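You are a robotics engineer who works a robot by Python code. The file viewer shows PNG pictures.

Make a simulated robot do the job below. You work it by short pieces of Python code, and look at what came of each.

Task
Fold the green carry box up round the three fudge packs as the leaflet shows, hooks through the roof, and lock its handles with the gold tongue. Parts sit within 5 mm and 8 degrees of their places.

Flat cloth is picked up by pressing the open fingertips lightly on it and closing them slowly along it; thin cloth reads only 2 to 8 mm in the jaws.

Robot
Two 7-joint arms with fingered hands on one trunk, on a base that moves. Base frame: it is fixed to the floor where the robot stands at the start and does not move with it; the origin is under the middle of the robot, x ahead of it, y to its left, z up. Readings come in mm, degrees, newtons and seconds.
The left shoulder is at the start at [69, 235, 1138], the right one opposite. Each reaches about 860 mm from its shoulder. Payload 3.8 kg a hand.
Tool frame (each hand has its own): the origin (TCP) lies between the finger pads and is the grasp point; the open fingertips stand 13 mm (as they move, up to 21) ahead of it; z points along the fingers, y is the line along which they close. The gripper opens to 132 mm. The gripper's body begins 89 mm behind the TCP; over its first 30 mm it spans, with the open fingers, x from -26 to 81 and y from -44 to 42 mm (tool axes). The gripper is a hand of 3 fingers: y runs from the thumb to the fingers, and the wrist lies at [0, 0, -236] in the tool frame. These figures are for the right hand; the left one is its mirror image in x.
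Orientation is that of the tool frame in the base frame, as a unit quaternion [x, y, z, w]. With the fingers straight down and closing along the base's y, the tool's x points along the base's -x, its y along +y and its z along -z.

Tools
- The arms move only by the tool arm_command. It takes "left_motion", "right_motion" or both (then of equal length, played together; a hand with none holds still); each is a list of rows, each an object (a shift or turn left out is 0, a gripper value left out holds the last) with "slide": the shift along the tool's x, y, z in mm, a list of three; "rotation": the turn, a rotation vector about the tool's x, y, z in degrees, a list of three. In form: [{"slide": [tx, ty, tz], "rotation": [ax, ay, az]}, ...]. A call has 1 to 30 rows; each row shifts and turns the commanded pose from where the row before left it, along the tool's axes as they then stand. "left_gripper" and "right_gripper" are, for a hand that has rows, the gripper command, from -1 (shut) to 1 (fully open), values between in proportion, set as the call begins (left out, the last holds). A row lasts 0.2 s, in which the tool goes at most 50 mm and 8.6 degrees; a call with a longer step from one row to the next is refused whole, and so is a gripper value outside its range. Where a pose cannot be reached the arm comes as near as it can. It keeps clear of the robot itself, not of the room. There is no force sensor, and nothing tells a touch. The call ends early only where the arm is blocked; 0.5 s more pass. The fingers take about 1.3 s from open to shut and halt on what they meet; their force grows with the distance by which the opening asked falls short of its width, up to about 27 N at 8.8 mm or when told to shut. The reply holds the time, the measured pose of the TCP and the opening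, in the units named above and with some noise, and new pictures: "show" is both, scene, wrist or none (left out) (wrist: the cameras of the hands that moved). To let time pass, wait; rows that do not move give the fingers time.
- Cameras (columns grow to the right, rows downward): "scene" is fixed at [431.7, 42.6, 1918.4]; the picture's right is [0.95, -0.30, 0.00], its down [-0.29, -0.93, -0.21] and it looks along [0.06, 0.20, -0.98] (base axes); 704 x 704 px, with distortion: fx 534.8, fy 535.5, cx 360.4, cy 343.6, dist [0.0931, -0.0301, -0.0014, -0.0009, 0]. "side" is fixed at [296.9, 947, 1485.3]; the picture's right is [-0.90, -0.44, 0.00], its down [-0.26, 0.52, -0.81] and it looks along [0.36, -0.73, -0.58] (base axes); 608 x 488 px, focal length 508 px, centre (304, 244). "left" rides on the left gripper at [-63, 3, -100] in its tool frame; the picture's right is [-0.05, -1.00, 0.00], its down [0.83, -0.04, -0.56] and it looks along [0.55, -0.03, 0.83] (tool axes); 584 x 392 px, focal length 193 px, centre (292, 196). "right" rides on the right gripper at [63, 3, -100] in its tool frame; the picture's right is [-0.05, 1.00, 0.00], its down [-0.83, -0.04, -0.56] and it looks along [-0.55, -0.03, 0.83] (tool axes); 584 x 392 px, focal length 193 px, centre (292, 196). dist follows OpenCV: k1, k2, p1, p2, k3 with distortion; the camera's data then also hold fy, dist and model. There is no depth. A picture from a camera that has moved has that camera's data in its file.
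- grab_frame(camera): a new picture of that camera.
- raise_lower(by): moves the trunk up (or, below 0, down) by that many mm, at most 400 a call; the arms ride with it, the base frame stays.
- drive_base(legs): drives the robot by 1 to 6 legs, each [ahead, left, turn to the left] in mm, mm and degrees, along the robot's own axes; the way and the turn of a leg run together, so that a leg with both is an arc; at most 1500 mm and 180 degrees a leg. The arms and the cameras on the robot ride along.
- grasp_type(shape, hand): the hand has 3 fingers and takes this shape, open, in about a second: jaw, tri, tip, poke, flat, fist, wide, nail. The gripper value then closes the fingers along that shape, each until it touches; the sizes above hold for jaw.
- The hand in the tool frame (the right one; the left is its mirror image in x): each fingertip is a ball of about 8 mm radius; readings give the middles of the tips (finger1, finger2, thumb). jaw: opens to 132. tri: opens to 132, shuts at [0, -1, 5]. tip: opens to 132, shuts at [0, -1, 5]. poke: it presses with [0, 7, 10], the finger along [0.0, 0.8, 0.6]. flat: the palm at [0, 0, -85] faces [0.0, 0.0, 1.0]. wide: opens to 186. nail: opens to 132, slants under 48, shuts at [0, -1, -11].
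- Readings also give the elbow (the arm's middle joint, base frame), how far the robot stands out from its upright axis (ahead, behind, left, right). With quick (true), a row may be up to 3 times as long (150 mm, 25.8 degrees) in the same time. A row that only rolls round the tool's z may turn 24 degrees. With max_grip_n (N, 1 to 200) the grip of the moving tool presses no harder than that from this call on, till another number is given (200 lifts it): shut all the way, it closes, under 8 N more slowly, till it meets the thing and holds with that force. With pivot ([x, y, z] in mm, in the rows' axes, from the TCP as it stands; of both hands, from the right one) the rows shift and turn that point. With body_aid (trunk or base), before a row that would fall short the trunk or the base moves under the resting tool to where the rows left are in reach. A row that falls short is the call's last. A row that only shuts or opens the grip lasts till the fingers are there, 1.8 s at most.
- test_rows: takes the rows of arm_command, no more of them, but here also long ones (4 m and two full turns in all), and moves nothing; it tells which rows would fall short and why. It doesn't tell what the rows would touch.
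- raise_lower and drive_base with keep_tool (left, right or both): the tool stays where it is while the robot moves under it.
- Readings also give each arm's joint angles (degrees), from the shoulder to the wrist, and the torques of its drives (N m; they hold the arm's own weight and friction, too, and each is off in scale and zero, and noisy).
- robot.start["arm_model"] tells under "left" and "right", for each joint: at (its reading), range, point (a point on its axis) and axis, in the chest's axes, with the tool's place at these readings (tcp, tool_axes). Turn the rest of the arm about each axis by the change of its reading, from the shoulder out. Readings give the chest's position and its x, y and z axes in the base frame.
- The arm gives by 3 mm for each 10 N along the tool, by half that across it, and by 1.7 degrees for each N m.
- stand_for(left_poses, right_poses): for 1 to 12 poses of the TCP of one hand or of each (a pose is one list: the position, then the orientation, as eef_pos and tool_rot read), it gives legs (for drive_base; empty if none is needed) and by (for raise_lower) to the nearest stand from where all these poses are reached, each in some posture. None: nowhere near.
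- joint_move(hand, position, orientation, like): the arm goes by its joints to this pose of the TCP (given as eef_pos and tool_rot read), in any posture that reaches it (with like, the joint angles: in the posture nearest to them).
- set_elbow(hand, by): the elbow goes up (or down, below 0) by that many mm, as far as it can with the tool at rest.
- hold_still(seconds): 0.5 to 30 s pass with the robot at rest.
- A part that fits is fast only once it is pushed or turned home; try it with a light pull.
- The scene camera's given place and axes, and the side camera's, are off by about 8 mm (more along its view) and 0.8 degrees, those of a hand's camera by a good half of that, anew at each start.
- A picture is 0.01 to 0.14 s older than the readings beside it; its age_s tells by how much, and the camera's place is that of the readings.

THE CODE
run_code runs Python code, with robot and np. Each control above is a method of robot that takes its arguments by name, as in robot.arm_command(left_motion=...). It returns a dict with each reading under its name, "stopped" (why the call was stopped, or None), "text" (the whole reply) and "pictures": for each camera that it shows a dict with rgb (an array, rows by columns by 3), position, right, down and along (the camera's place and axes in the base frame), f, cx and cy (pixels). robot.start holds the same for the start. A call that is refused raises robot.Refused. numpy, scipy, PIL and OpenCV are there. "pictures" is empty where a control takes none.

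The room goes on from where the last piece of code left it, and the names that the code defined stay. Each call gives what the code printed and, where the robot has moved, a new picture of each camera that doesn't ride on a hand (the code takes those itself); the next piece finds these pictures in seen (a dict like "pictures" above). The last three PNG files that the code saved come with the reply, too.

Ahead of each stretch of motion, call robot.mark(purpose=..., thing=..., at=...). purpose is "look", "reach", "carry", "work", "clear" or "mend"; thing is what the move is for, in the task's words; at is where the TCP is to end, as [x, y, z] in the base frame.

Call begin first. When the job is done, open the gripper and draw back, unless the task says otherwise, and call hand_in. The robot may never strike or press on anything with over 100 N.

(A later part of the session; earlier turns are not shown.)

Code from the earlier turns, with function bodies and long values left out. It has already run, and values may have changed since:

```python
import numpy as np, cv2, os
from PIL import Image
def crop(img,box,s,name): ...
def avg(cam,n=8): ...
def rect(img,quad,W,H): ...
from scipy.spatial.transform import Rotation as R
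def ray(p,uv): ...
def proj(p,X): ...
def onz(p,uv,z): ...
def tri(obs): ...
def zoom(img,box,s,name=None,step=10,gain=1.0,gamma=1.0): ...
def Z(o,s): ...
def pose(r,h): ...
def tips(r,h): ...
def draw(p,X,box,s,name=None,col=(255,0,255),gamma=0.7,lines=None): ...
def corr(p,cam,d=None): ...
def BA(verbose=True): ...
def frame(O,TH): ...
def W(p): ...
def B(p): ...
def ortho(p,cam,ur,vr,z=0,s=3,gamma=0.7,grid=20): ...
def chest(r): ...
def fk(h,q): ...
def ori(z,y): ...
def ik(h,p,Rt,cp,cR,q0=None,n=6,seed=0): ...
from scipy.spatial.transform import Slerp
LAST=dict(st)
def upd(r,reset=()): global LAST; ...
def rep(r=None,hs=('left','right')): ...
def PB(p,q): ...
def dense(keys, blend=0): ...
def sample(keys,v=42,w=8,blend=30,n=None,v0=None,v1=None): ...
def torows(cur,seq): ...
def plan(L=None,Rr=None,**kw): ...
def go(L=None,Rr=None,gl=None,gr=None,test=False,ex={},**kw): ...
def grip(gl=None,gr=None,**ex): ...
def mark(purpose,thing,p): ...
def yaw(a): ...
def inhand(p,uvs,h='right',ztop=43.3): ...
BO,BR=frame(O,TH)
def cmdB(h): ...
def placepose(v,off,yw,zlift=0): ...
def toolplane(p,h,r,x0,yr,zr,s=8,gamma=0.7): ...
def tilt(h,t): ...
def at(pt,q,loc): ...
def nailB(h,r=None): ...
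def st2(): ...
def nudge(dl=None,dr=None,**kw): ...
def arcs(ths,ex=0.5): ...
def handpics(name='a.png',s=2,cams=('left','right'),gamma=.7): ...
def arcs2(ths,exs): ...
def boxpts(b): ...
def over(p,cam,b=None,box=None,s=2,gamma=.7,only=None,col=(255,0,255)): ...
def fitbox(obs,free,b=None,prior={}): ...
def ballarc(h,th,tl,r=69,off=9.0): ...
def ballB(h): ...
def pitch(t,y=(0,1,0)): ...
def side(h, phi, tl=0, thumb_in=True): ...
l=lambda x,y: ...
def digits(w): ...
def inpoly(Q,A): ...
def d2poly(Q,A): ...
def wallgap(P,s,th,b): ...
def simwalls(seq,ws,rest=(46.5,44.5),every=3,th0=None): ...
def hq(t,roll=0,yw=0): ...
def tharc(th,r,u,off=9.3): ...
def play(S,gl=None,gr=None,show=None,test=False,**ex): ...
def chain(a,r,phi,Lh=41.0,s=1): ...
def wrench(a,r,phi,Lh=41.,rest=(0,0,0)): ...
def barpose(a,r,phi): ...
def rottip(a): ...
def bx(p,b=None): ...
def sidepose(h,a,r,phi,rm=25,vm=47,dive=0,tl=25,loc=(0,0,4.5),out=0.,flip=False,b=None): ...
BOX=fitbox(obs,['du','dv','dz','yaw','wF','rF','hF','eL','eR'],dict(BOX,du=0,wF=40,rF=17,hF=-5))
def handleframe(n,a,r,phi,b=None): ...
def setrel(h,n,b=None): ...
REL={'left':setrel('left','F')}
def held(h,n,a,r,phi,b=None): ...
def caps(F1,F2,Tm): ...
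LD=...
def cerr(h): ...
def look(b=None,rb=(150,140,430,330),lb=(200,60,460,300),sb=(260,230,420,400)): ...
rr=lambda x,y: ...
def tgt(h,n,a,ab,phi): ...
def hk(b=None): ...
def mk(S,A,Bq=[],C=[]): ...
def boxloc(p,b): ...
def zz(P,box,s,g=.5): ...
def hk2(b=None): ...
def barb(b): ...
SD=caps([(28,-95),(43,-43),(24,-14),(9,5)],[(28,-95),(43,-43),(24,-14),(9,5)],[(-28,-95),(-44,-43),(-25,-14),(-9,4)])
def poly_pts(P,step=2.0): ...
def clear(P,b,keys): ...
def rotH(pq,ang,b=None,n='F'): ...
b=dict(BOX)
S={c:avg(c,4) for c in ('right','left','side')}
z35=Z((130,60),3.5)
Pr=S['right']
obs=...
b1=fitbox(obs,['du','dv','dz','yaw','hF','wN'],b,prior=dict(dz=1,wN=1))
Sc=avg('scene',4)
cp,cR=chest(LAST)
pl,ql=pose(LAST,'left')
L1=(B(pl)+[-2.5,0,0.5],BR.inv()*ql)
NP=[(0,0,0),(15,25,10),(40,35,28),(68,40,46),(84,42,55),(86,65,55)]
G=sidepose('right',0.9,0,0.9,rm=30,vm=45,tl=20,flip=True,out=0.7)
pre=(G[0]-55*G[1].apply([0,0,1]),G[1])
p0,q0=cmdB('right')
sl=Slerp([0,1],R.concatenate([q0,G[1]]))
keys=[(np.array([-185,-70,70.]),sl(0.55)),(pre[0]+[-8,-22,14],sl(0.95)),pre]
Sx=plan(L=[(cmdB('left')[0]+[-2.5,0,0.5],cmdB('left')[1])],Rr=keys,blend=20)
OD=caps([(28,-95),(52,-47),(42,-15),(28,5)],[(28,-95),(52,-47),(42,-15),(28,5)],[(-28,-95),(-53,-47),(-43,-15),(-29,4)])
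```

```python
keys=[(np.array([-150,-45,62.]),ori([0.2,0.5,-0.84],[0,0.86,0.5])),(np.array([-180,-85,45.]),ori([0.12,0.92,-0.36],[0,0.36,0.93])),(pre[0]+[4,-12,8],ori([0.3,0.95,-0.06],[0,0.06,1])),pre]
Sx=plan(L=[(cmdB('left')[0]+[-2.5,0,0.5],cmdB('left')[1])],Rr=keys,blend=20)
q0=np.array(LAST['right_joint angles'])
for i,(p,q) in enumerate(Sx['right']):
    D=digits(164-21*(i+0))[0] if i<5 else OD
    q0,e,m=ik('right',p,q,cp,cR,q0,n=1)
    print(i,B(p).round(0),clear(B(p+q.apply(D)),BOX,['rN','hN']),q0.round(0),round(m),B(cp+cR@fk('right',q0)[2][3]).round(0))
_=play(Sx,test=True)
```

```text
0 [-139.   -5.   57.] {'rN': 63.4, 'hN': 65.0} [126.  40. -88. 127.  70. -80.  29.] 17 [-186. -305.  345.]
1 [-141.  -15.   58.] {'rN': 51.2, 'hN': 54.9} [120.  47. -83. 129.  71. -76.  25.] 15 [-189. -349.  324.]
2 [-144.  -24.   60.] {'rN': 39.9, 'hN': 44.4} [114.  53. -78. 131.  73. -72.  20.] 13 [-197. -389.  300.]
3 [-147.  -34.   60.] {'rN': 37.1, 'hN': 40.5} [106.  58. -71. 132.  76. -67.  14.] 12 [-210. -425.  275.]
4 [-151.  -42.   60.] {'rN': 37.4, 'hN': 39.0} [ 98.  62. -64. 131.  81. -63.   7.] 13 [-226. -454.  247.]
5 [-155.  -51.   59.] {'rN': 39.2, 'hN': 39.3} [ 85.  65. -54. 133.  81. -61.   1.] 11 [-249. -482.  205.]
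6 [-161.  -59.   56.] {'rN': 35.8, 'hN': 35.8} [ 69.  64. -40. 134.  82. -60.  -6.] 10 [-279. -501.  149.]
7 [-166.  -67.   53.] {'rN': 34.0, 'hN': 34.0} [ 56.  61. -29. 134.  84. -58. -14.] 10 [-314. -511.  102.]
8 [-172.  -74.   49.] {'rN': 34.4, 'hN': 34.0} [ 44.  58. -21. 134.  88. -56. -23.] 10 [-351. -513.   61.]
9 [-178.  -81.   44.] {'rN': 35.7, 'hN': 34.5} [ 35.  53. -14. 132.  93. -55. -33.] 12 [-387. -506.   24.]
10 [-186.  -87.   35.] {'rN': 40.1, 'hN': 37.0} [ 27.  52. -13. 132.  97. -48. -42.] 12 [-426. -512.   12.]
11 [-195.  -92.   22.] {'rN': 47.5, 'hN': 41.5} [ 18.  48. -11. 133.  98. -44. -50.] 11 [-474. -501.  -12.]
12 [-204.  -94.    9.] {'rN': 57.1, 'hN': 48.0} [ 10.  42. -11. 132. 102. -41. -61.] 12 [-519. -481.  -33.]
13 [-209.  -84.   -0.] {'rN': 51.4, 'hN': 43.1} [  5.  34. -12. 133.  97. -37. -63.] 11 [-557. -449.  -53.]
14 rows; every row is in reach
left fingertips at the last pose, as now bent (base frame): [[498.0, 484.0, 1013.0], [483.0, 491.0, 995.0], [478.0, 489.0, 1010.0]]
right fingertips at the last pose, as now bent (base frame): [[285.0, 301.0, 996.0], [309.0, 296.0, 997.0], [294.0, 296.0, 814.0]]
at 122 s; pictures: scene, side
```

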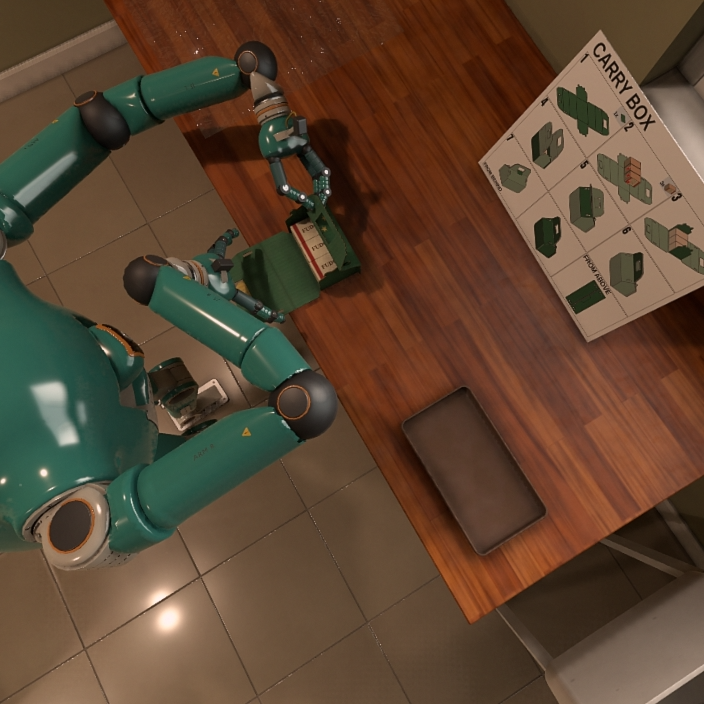

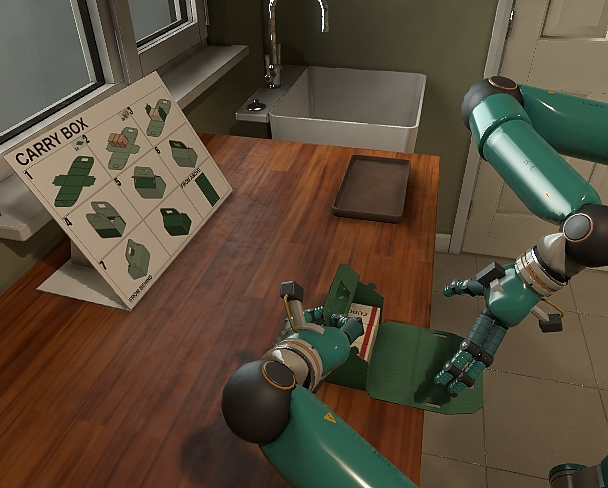

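```python
mark('reach','near handle',G[0])
r=play(Sx,gr=36); rep()
print(LAST['right_fingertips'])
S={c:avg(c,4) for c in ('right','side')}
Image.fromarray(over(S['right'],'right',BOX,box=(150,40,450,340),s=4,gamma=.6)).save('a.png')
Image.fromarray(over(S['side'],'side',BOX,box=(280,220,560,430),s=5,gamma=.6)).save('b.png')
```

```text
t 125.7 stopped None
left: B[  8.4  55.8 107.7] z[-0.15, -0.91, -0.4] y[0.94, -0.01, -0.34] w 6.9 J [  74.7   48.5  -28.6   71.4  -55.8   82.8 -136.3] err [5.4 1.  2.7] 0.3
right: B[-208.4  -84.7    3.6] z[0.4, 0.92, -0.01] y[0.02, 0.0, 1.0] w 35.7 J [ 13.2  56.7 -28.9 133.6 124.7 -12.9 -82.8] err [ 1.  -0.6  3.7] 0.4
[[12.3, 24.9, 5.2], [-12.2, 25.5, 5.2], [0.4, -26.6, 4.3]]
at 126 s; pictures: scene, side, a.png, b.png
```

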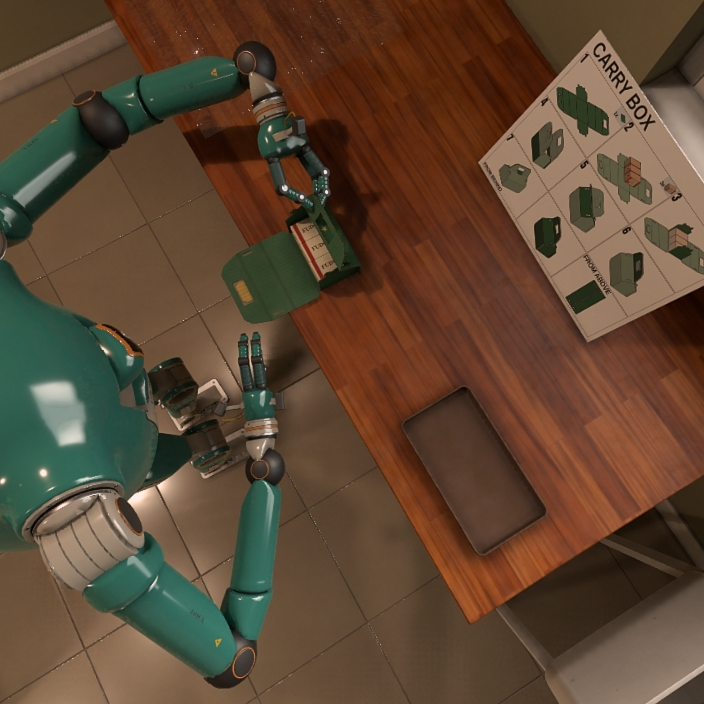

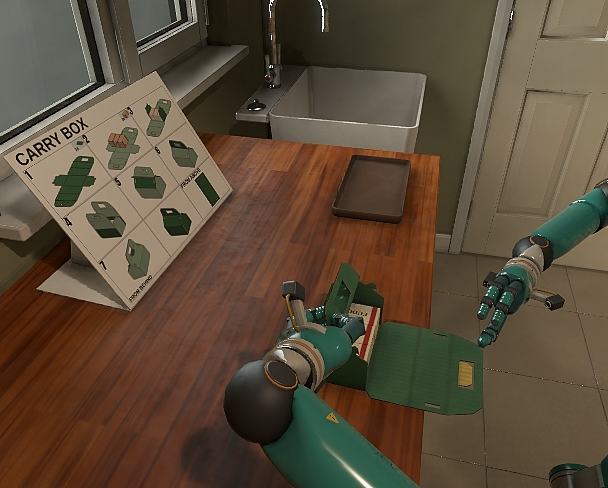

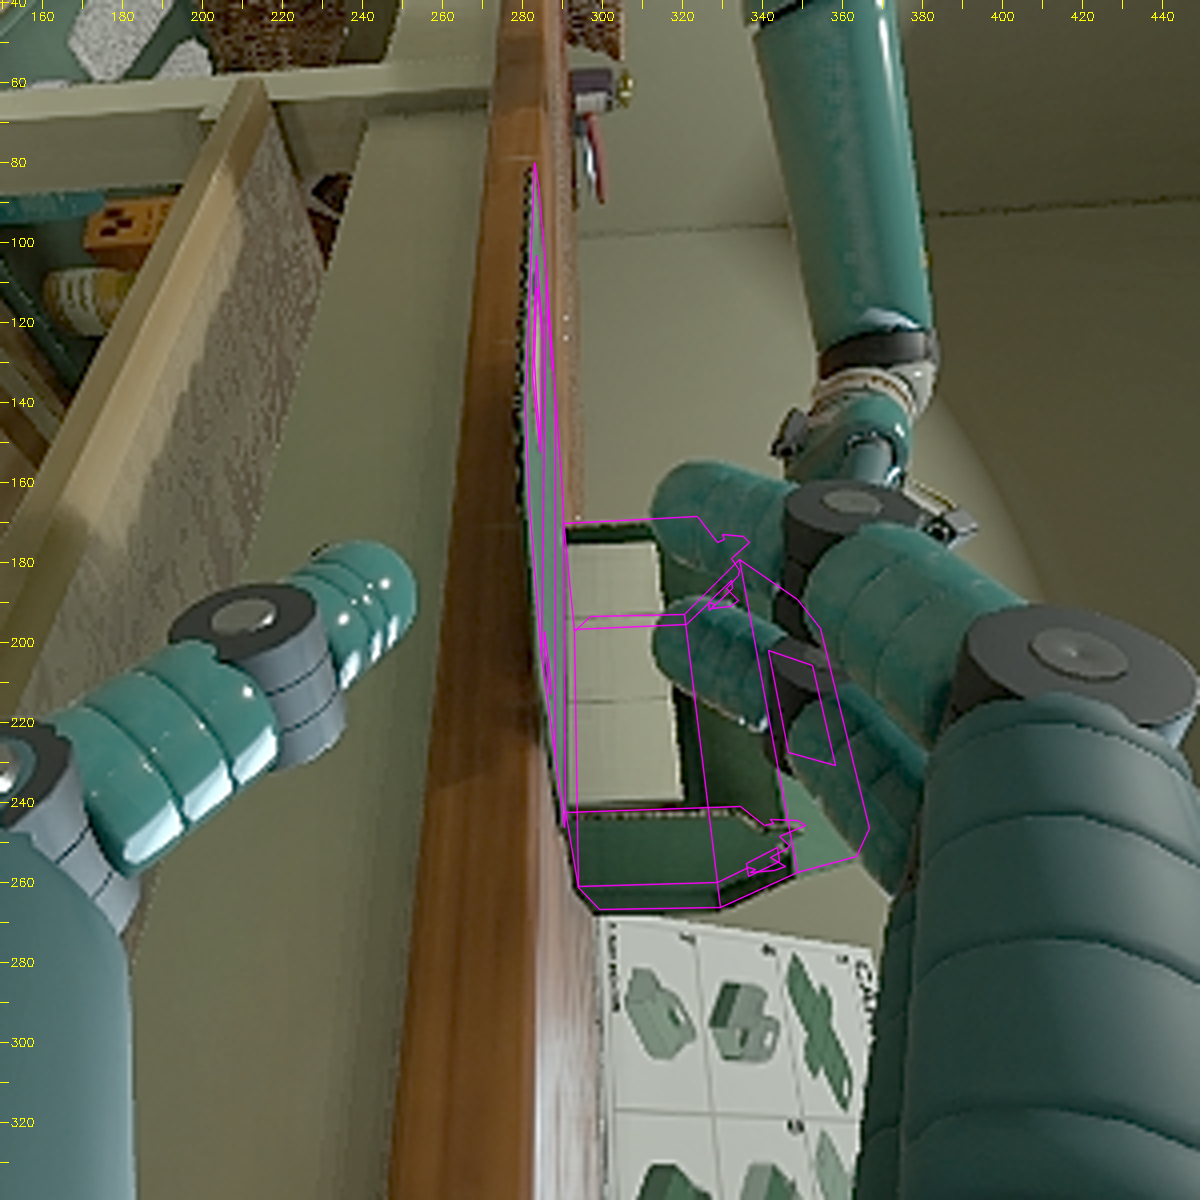

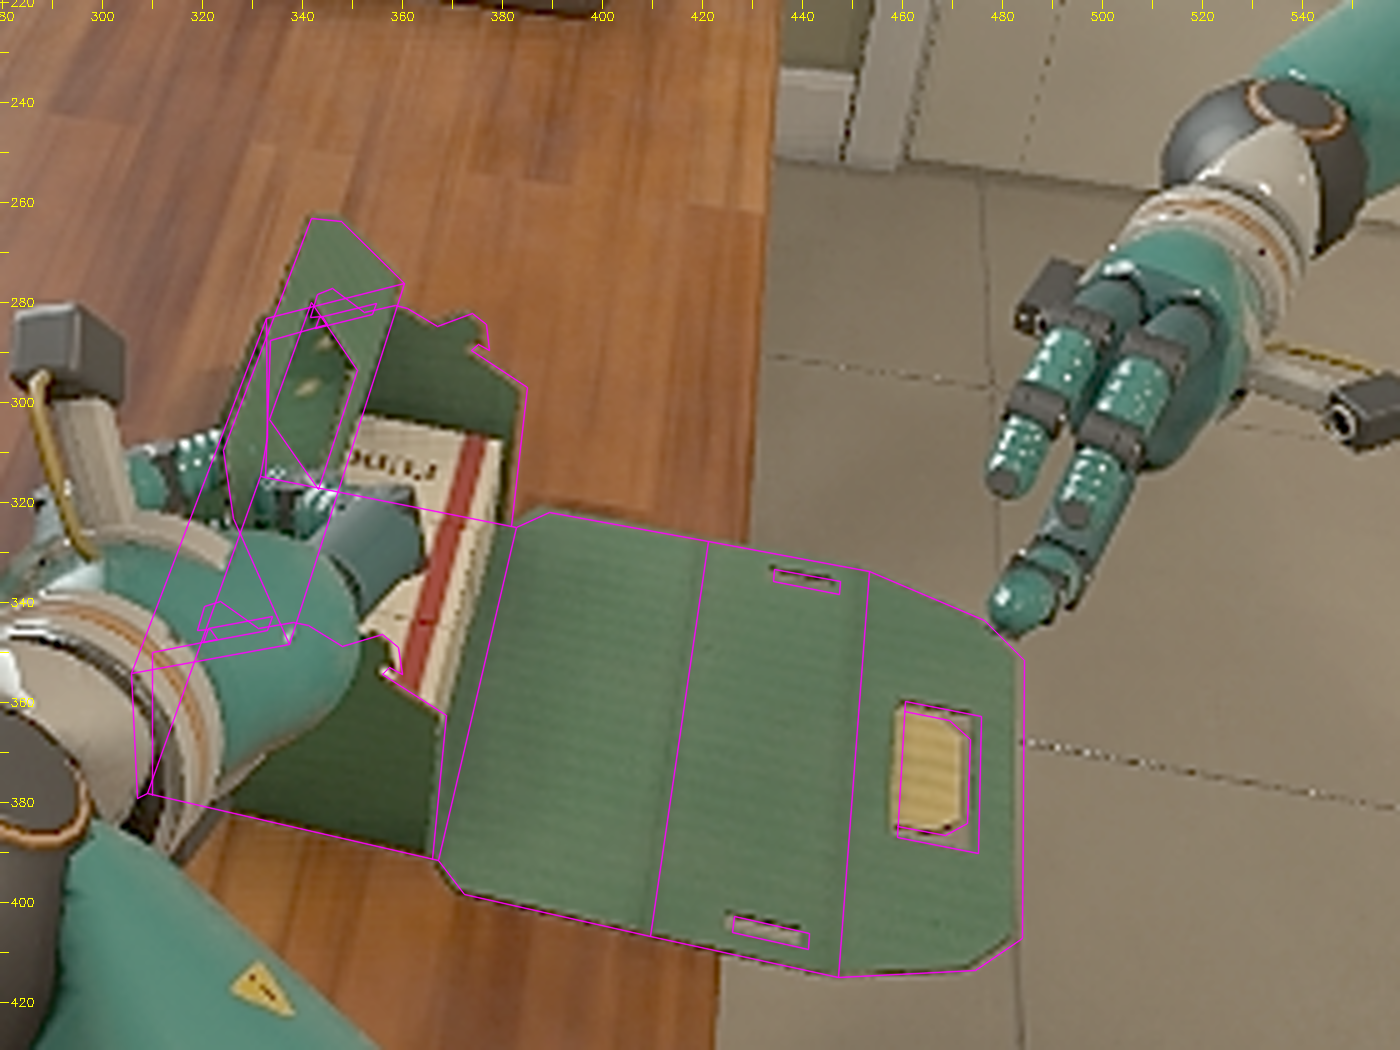

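```python
t=(G[0]+[0,0,0.3]-cerr('right'),G[1])
r=go(Rr=[t],gr=16,v=25,v1=12)
r=grip(gr=0,max_grip_n=20)
print(LAST['right_fingertips'])
S={c:avg(c,4) for c in ('right','side')}
Image.fromarray(over(S['right'],'right',BOX,box=(170,30,420,320),s=4,gamma=.6)).save('a.png')
Image.fromarray(over(S['side'],'side',BOX,box=(280,220,560,430),s=5,gamma=.6)).save('b.png')
```

```text
t 126.7 stopped None
right: B[-188.8  -31.7   -0.7] z[0.4, 0.92, -0.01] y[0.02, 0.0, 1.0] w 18.9 J [ 31.6  57.3 -48.3 131.2 119.5   1.4 -75.7] err [-0.1  1.3  3.1] 0.3
t 127.8 stopped None
right: B[-188.6  -31.6   -0.3] z[0.4, 0.92, -0.01] y[0.02, 0.0, 1.0] w 0.0 J [ 31.7  57.4 -48.3 131.2 119.5   1.4 -75.7] err [0.1 1.4 3.5] 0.3
[[11.9, 7.2, 6.1], [-11.6, 6.4, 4.5], [-0.2, -7.1, 3.7]]
at 128 s; pictures: scene, side, a.png, b.png
```

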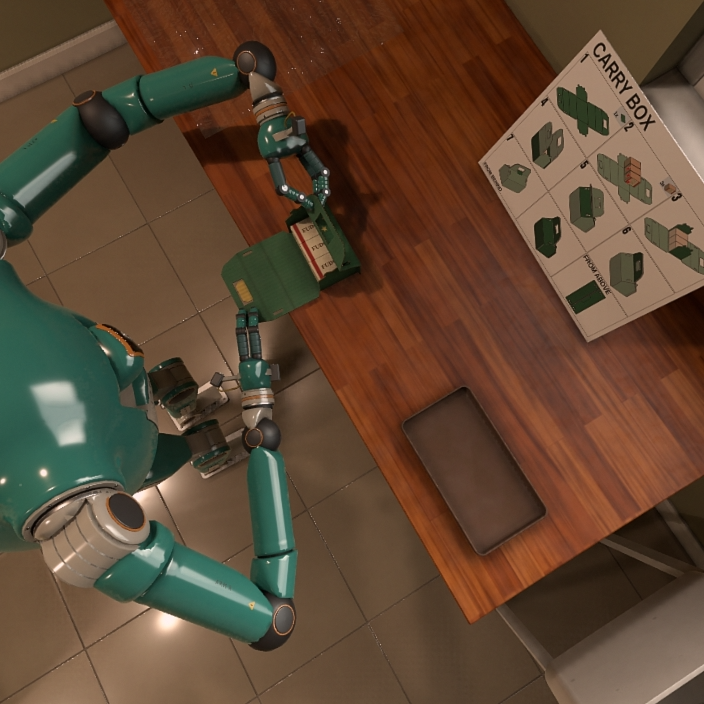

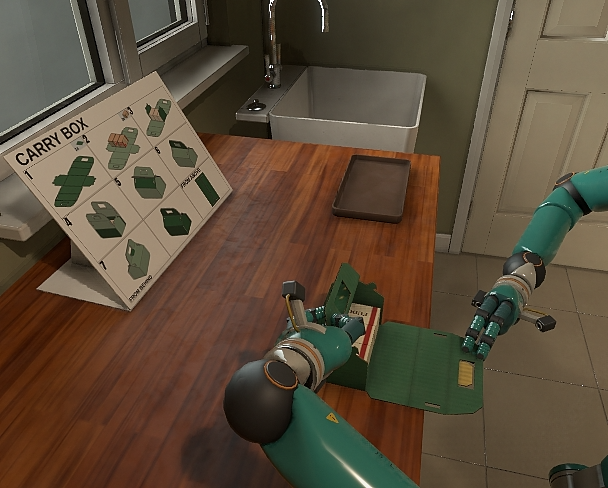

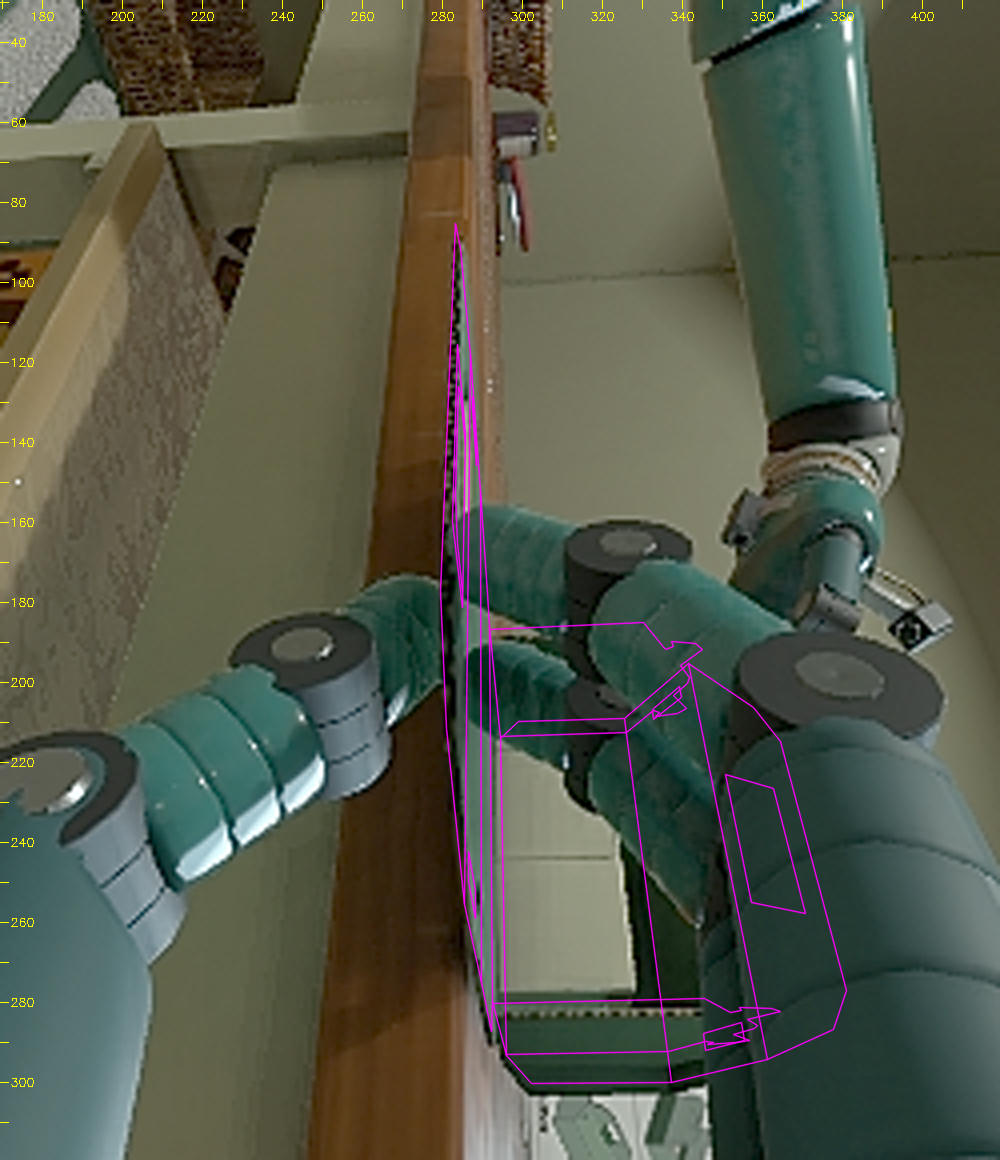

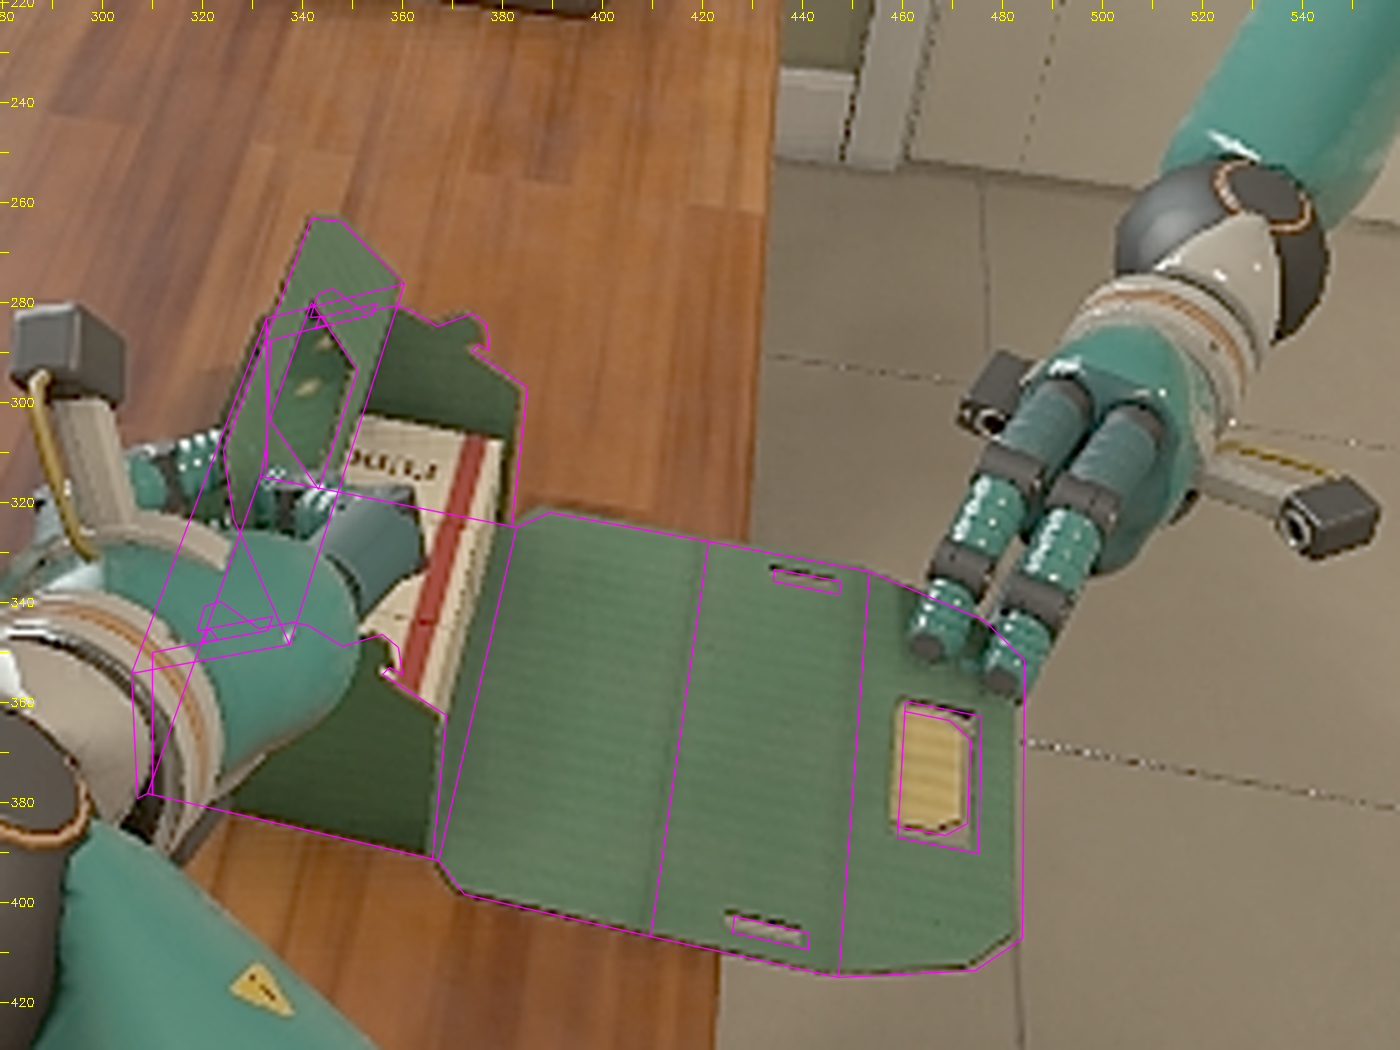

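```python
BOX.update(wN=0.9,rN=0,hN=0)
REL['right']=setrel('right','N'); print(REL['right'][0])
NP=np.array([(0.9,0,0.9),(6,14,4),(17,25,11),(42,35,29),(68,40,46),(83,42,55)],float)
def arc(NP,k=3):
    out=[]
    for i in range(len(NP)-1):
        for t in np.linspace(0,1,k+1)[1:]:
            a,r_,f=NP[i]*(1-t)+NP[i+1]*t; out.append(tgt('right','N',a,a+r_,f))
    return out
ks=arc(NP); Sx=plan(Rr=ks,v=18,w=6,blend=2,v0=8,v1=8)
print(len(Sx['right']),B(Sx['right'][-1][0]))
_=play(Sx,test=True)
# on to the closed roof
ks2=ks+[tgt('right','N',85.5,138,55),tgt('right','N',86,151,55),tgt('right','N',89,150,55)]
_=play(plan(Rr=ks2,v=18,w=6,blend=2),test=True)
```

```text
[-32.6 -47.3  -0.6]
13 [-43.9 -41.  121.7]
13 rows; every row is in reach
right fingertips at the last pose, as now bent (base frame): [[447.0, 393.0, 1040.0], [461.0, 386.0, 1022.0], [442.0, 386.0, 1023.0]]
14 rows; every row is in reach
right fingertips at the last pose, as now bent (base frame): [[467.0, 397.0, 1024.0], [481.0, 390.0, 1006.0], [463.0, 390.0, 1007.0]]
at 128 s; pictures: scene, side
```

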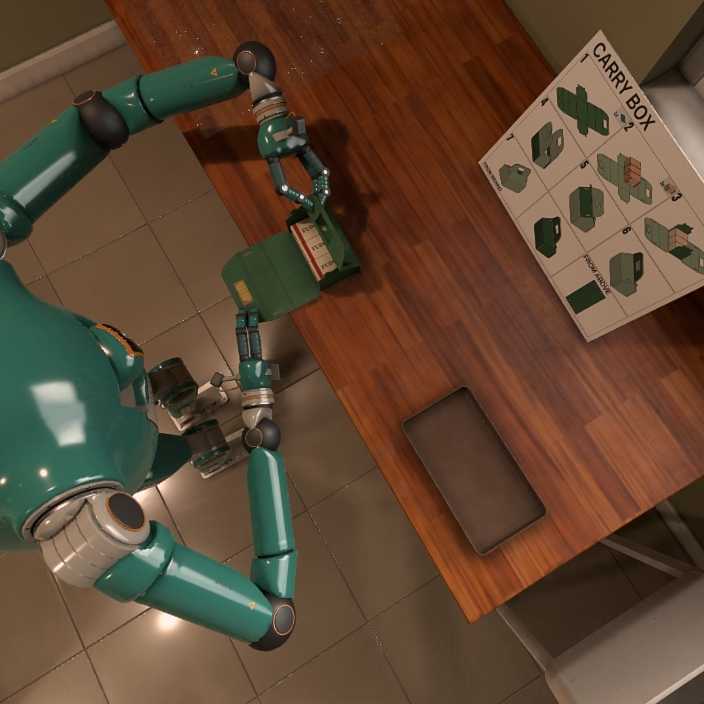

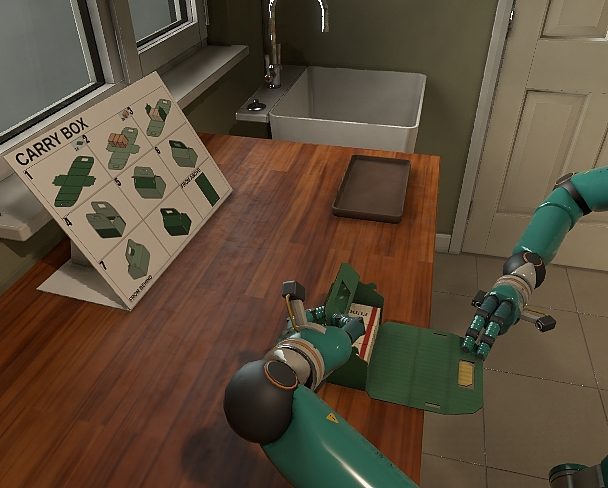

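```python
NP[-1]=(78,42,52)
ks=arc(NP); mark('work','near wall up and roof over the hooks',ks[-1][0])
r=go(Rr=ks,v=18,w=6,blend=2,v0=8,v1=8); rep(hs=['left'])
print(LAST['right_fingertips'],LAST['left_fingertips'])
b=dict(BOX); b.update(wN=78,rN=42,hN=52-120)
def lk(b):
    S={c:avg(c,4) for c in ('right','side','left')}
    Image.fromarray(over(S['right'],'right',b,box=(190,50,400,300),s=4.5,gamma=.6)).save('a.png')
    Image.fromarray(over(S['left'],'left',b,box=(200,50,410,300),s=4.5,gamma=.6)).save('b.png')
    Image.fromarray(over(S['side'],'side',b,box=(280,230,440,410),s=6,gamma=.6)).save('c.png')
    return S
S=lk(b)
```

```text
t 130.9 stopped None
right: B[-53.4 -38.9 130.9] z[0.27, 0.93, -0.26] y[0.78, -0.05, 0.62] w 0.0 J [ 91.6  74.2 -74.6 116.9 150.3 -11.4 -13.7] err [0.8 1.5 8.7] 0.8
t 130.9 stopped None
left: B[  7.5  55.2 108.3] z[-0.15, -0.91, -0.39] y[0.94, -0.01, -0.33] w 7.4 J [  74.7   48.5  -28.6   71.3  -55.9   82.7 -136.4] err [4.6 0.5 3.3] 0.6
[[11.7, 7.2, 4.8], [-11.6, 6.4, 4.5], [0.2, -5.2, 3.5]] [[-11.1, 19.9, 3.7], [12.2, 16.4, 3.6], [0.4, 4.3, -1.0]]
at 131 s; pictures: scene, side, a.png, b.png, c.png
```

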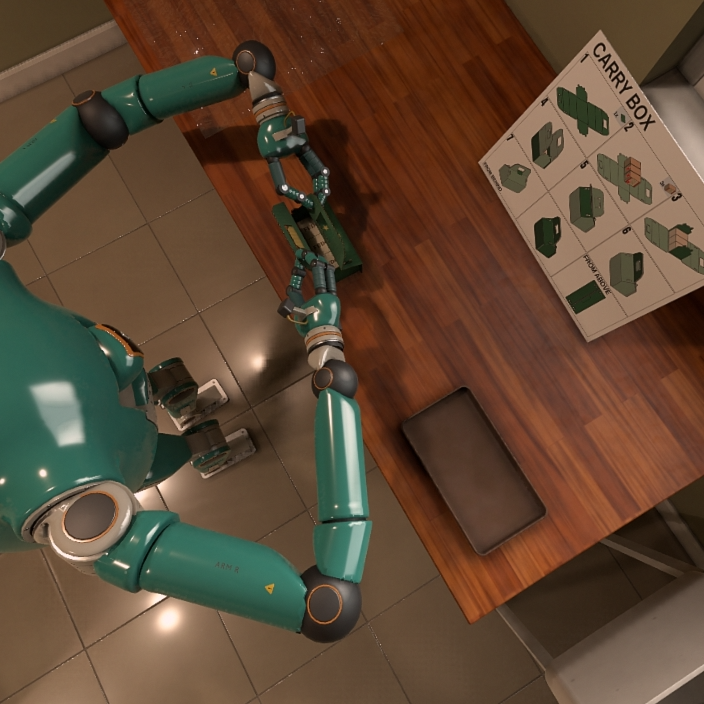

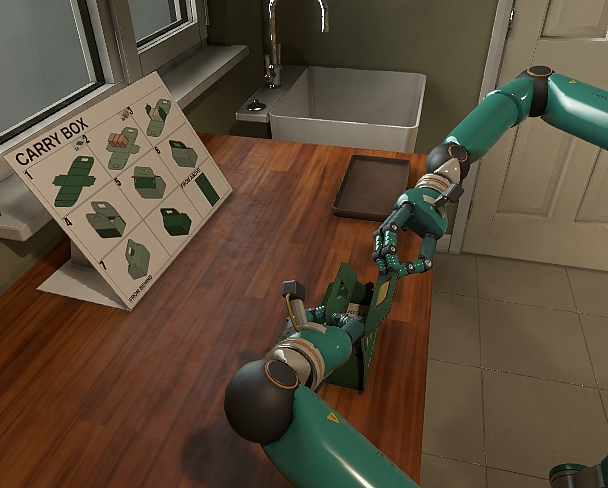

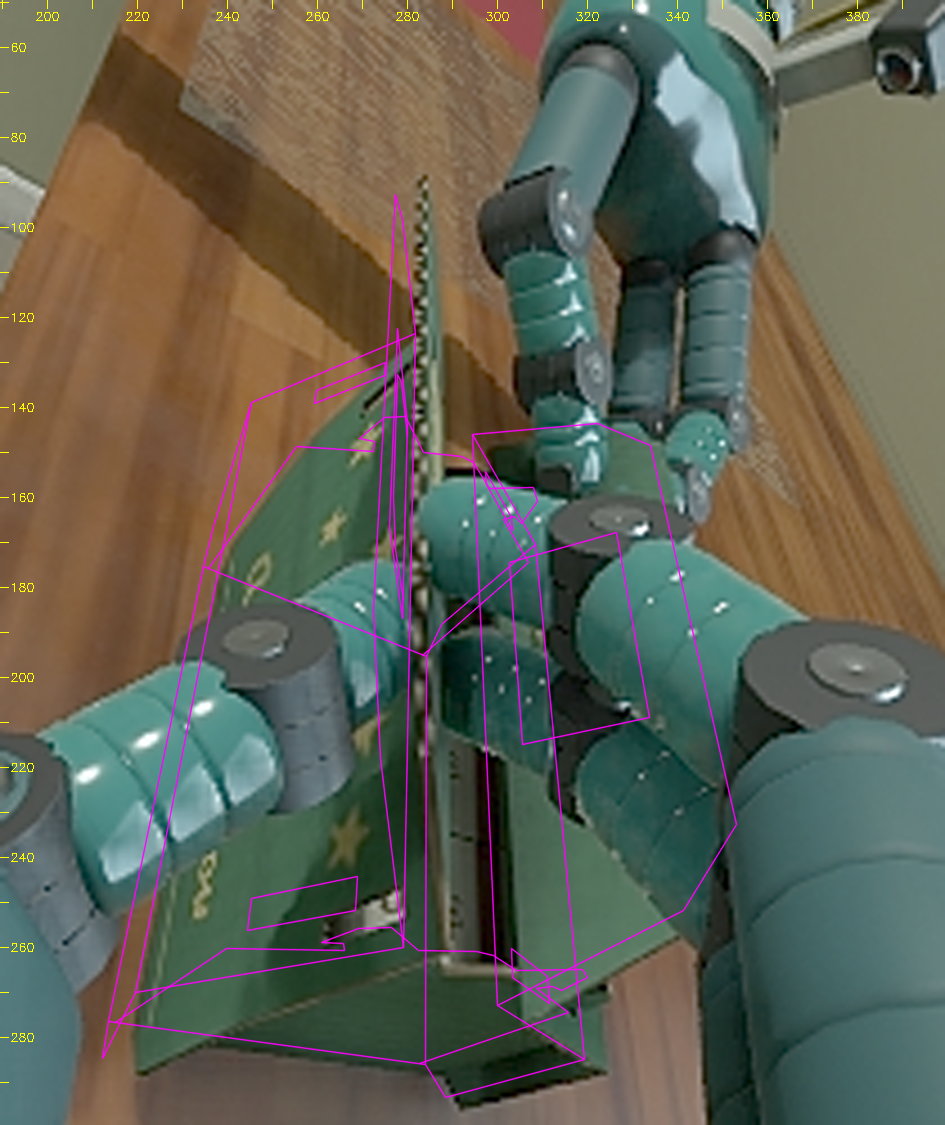

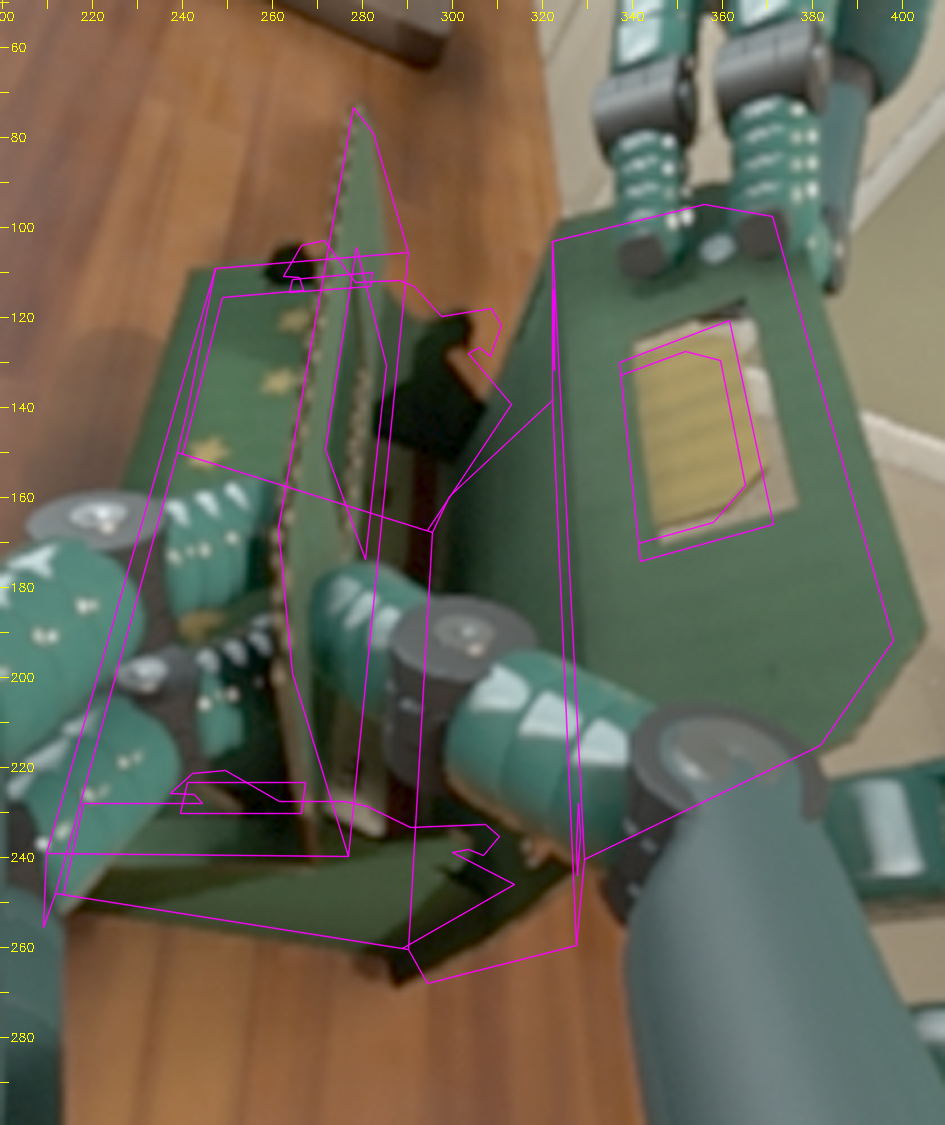

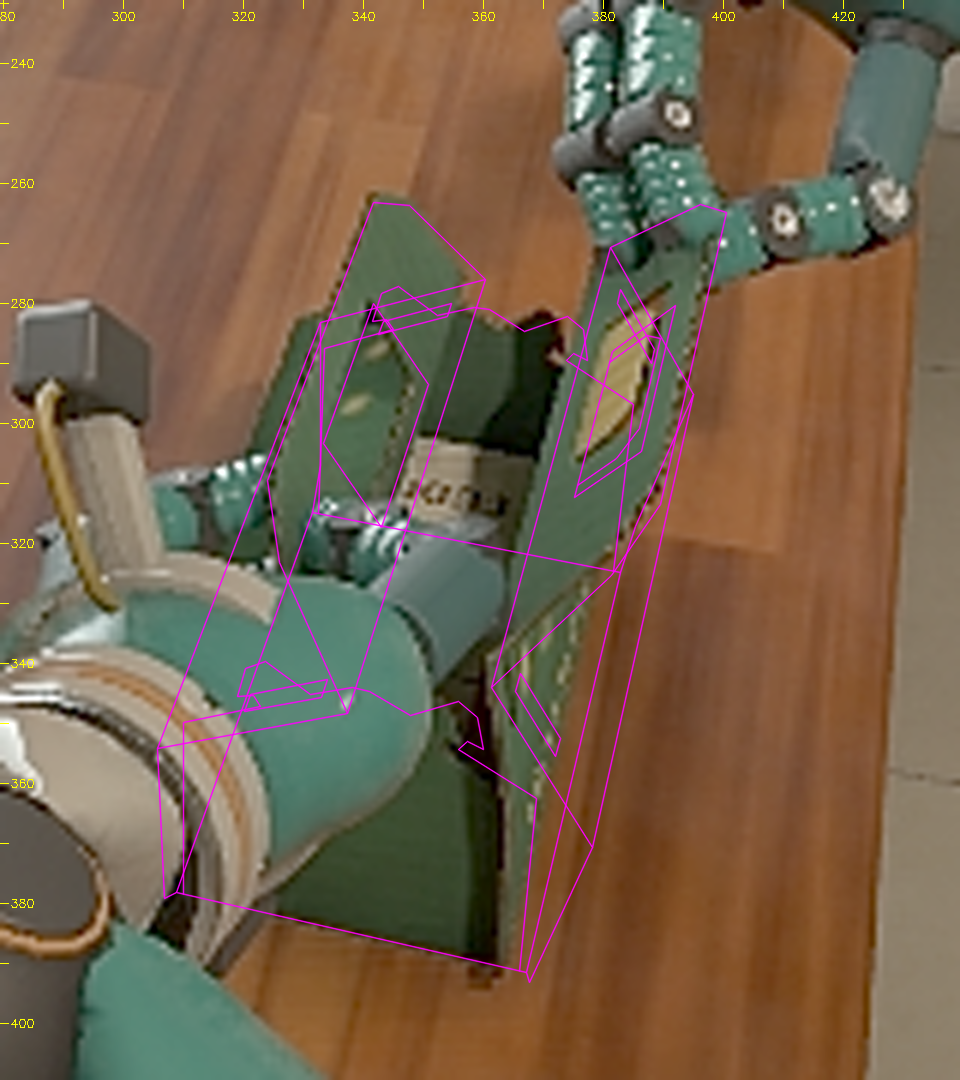

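```python
zr=Z((190,50),4.5); zl=Z((200,50),4.5); zs=Z((280,230),6)
oR=[('right',S['right'],k,i,zr(*uv)) for k,i,uv in [('rN',3,(138,1074)),('rN',2,(443,962)),('hN',2,(424,178)),('sNR',0,(322,908)),('sNR',1,(402,888)),('sNR',2,(403,922)),('sNR',3,(325,942)),('rF',2,(527,1018)),('rF',3,(606,1073)),('wF',4,(458,1108))]]
oL=[('left',S['left'],k,i,zl(*uv)) for k,i,uv in [('rN',2,(560,218)),('hN',2,(925,630)),('oN',1,(797,505)),('oN',2,(747,298)),('oN',3,(632,340)),('rF',3,(190,270)),('rF',1,(318,868)),('hF',3,(353,105)),('wN',1,(395,985))]]
oS=[('side',S['side'],k,i,zs(*uv)) for k,i,uv in [('wN',1,(497,985)),('rN',1,(488,655)),('hF',3,(368,192)),('rF',3,(295,318))]]
fr=['du','dv','dz','yaw','wN','rN','hN','hF']
for o_ in (oR,oL,oR+oL+oS):
    b1=fitbox(o_,fr,b,prior=dict(dz=1,hF=20)); print('   absN',b1['wN']+b1['rN'],'phiN',b1['wN']+b1['rN']+b1['hN'],'phiF',b1['wF']+b1['rF']+b1['hF'])
S=lk(b1)
```

```text
{'du': 4.0, 'dv': 2.8, 'dz': -1.4, 'yaw': -2.8, 'wN': 86.7, 'rN': 19.1, 'hN': -53.6, 'hF': -93.3} res [ 18.1 -12.3   0.8  -1.3   0.    0.3  -2.2   2.1   0.2  -0.2  -0.1  -0.1  -3.4   1.9  -0.8   0.9  -0.1  -0.3   1.3  -0.1   0.6   0. ]
   absN 105.80282127767725 phiN 52.18027970978059 phiF 57.30997598221873
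{'du': 4.4, 'dv': 7.2, 'dz': -2.7, 'yaw': -2.9, 'wN': 98.1, 'rN': -7.0, 'hN': -40.1, 'hF': -86.7} res [-0.4  0.1  0.7 -0.5 -0.   0.5 -0.2 -0.  -0.3  0.4  0.5 -0.2 -0.1 -0.3 -0.  -0.6  0.2  0.7 -0.8  0.3]
   absN 91.04438476018633 phiN 50.91974442411317 phiF 63.89203784717719
{'du': 5.1, 'dv': 4.3, 'dz': -3.1, 'yaw': -2.7, 'wN': 89.9, 'rN': 9.8, 'hN': -52.1, 'hF': -86.0} res [ 22.8 -13.   -0.6  -3.6  -5.5  -0.3  -0.2   1.2  -0.2  -1.9  -0.5  -1.8  -1.4   0.8  -1.2  -0.4  -0.7  -1.5   1.1  -1.3  -0.7  -1.1  -0.8  -1.7  -0.6  -0.4
  -0.6   0.2  -0.5  -0.7   0.1  -1.7  -0.6  -4.4  -0.2  -2.3   0.8  -2.1   0.5  -1.7   0.2   1.3   0.4   0.4   0.3   0.5  -1.2   0.4]
   absN 99.71626289195736 phiN 47.66224557918208 phiF 64.61585435110109
at 131 s; pictures: a.png, b.png, c.png
```

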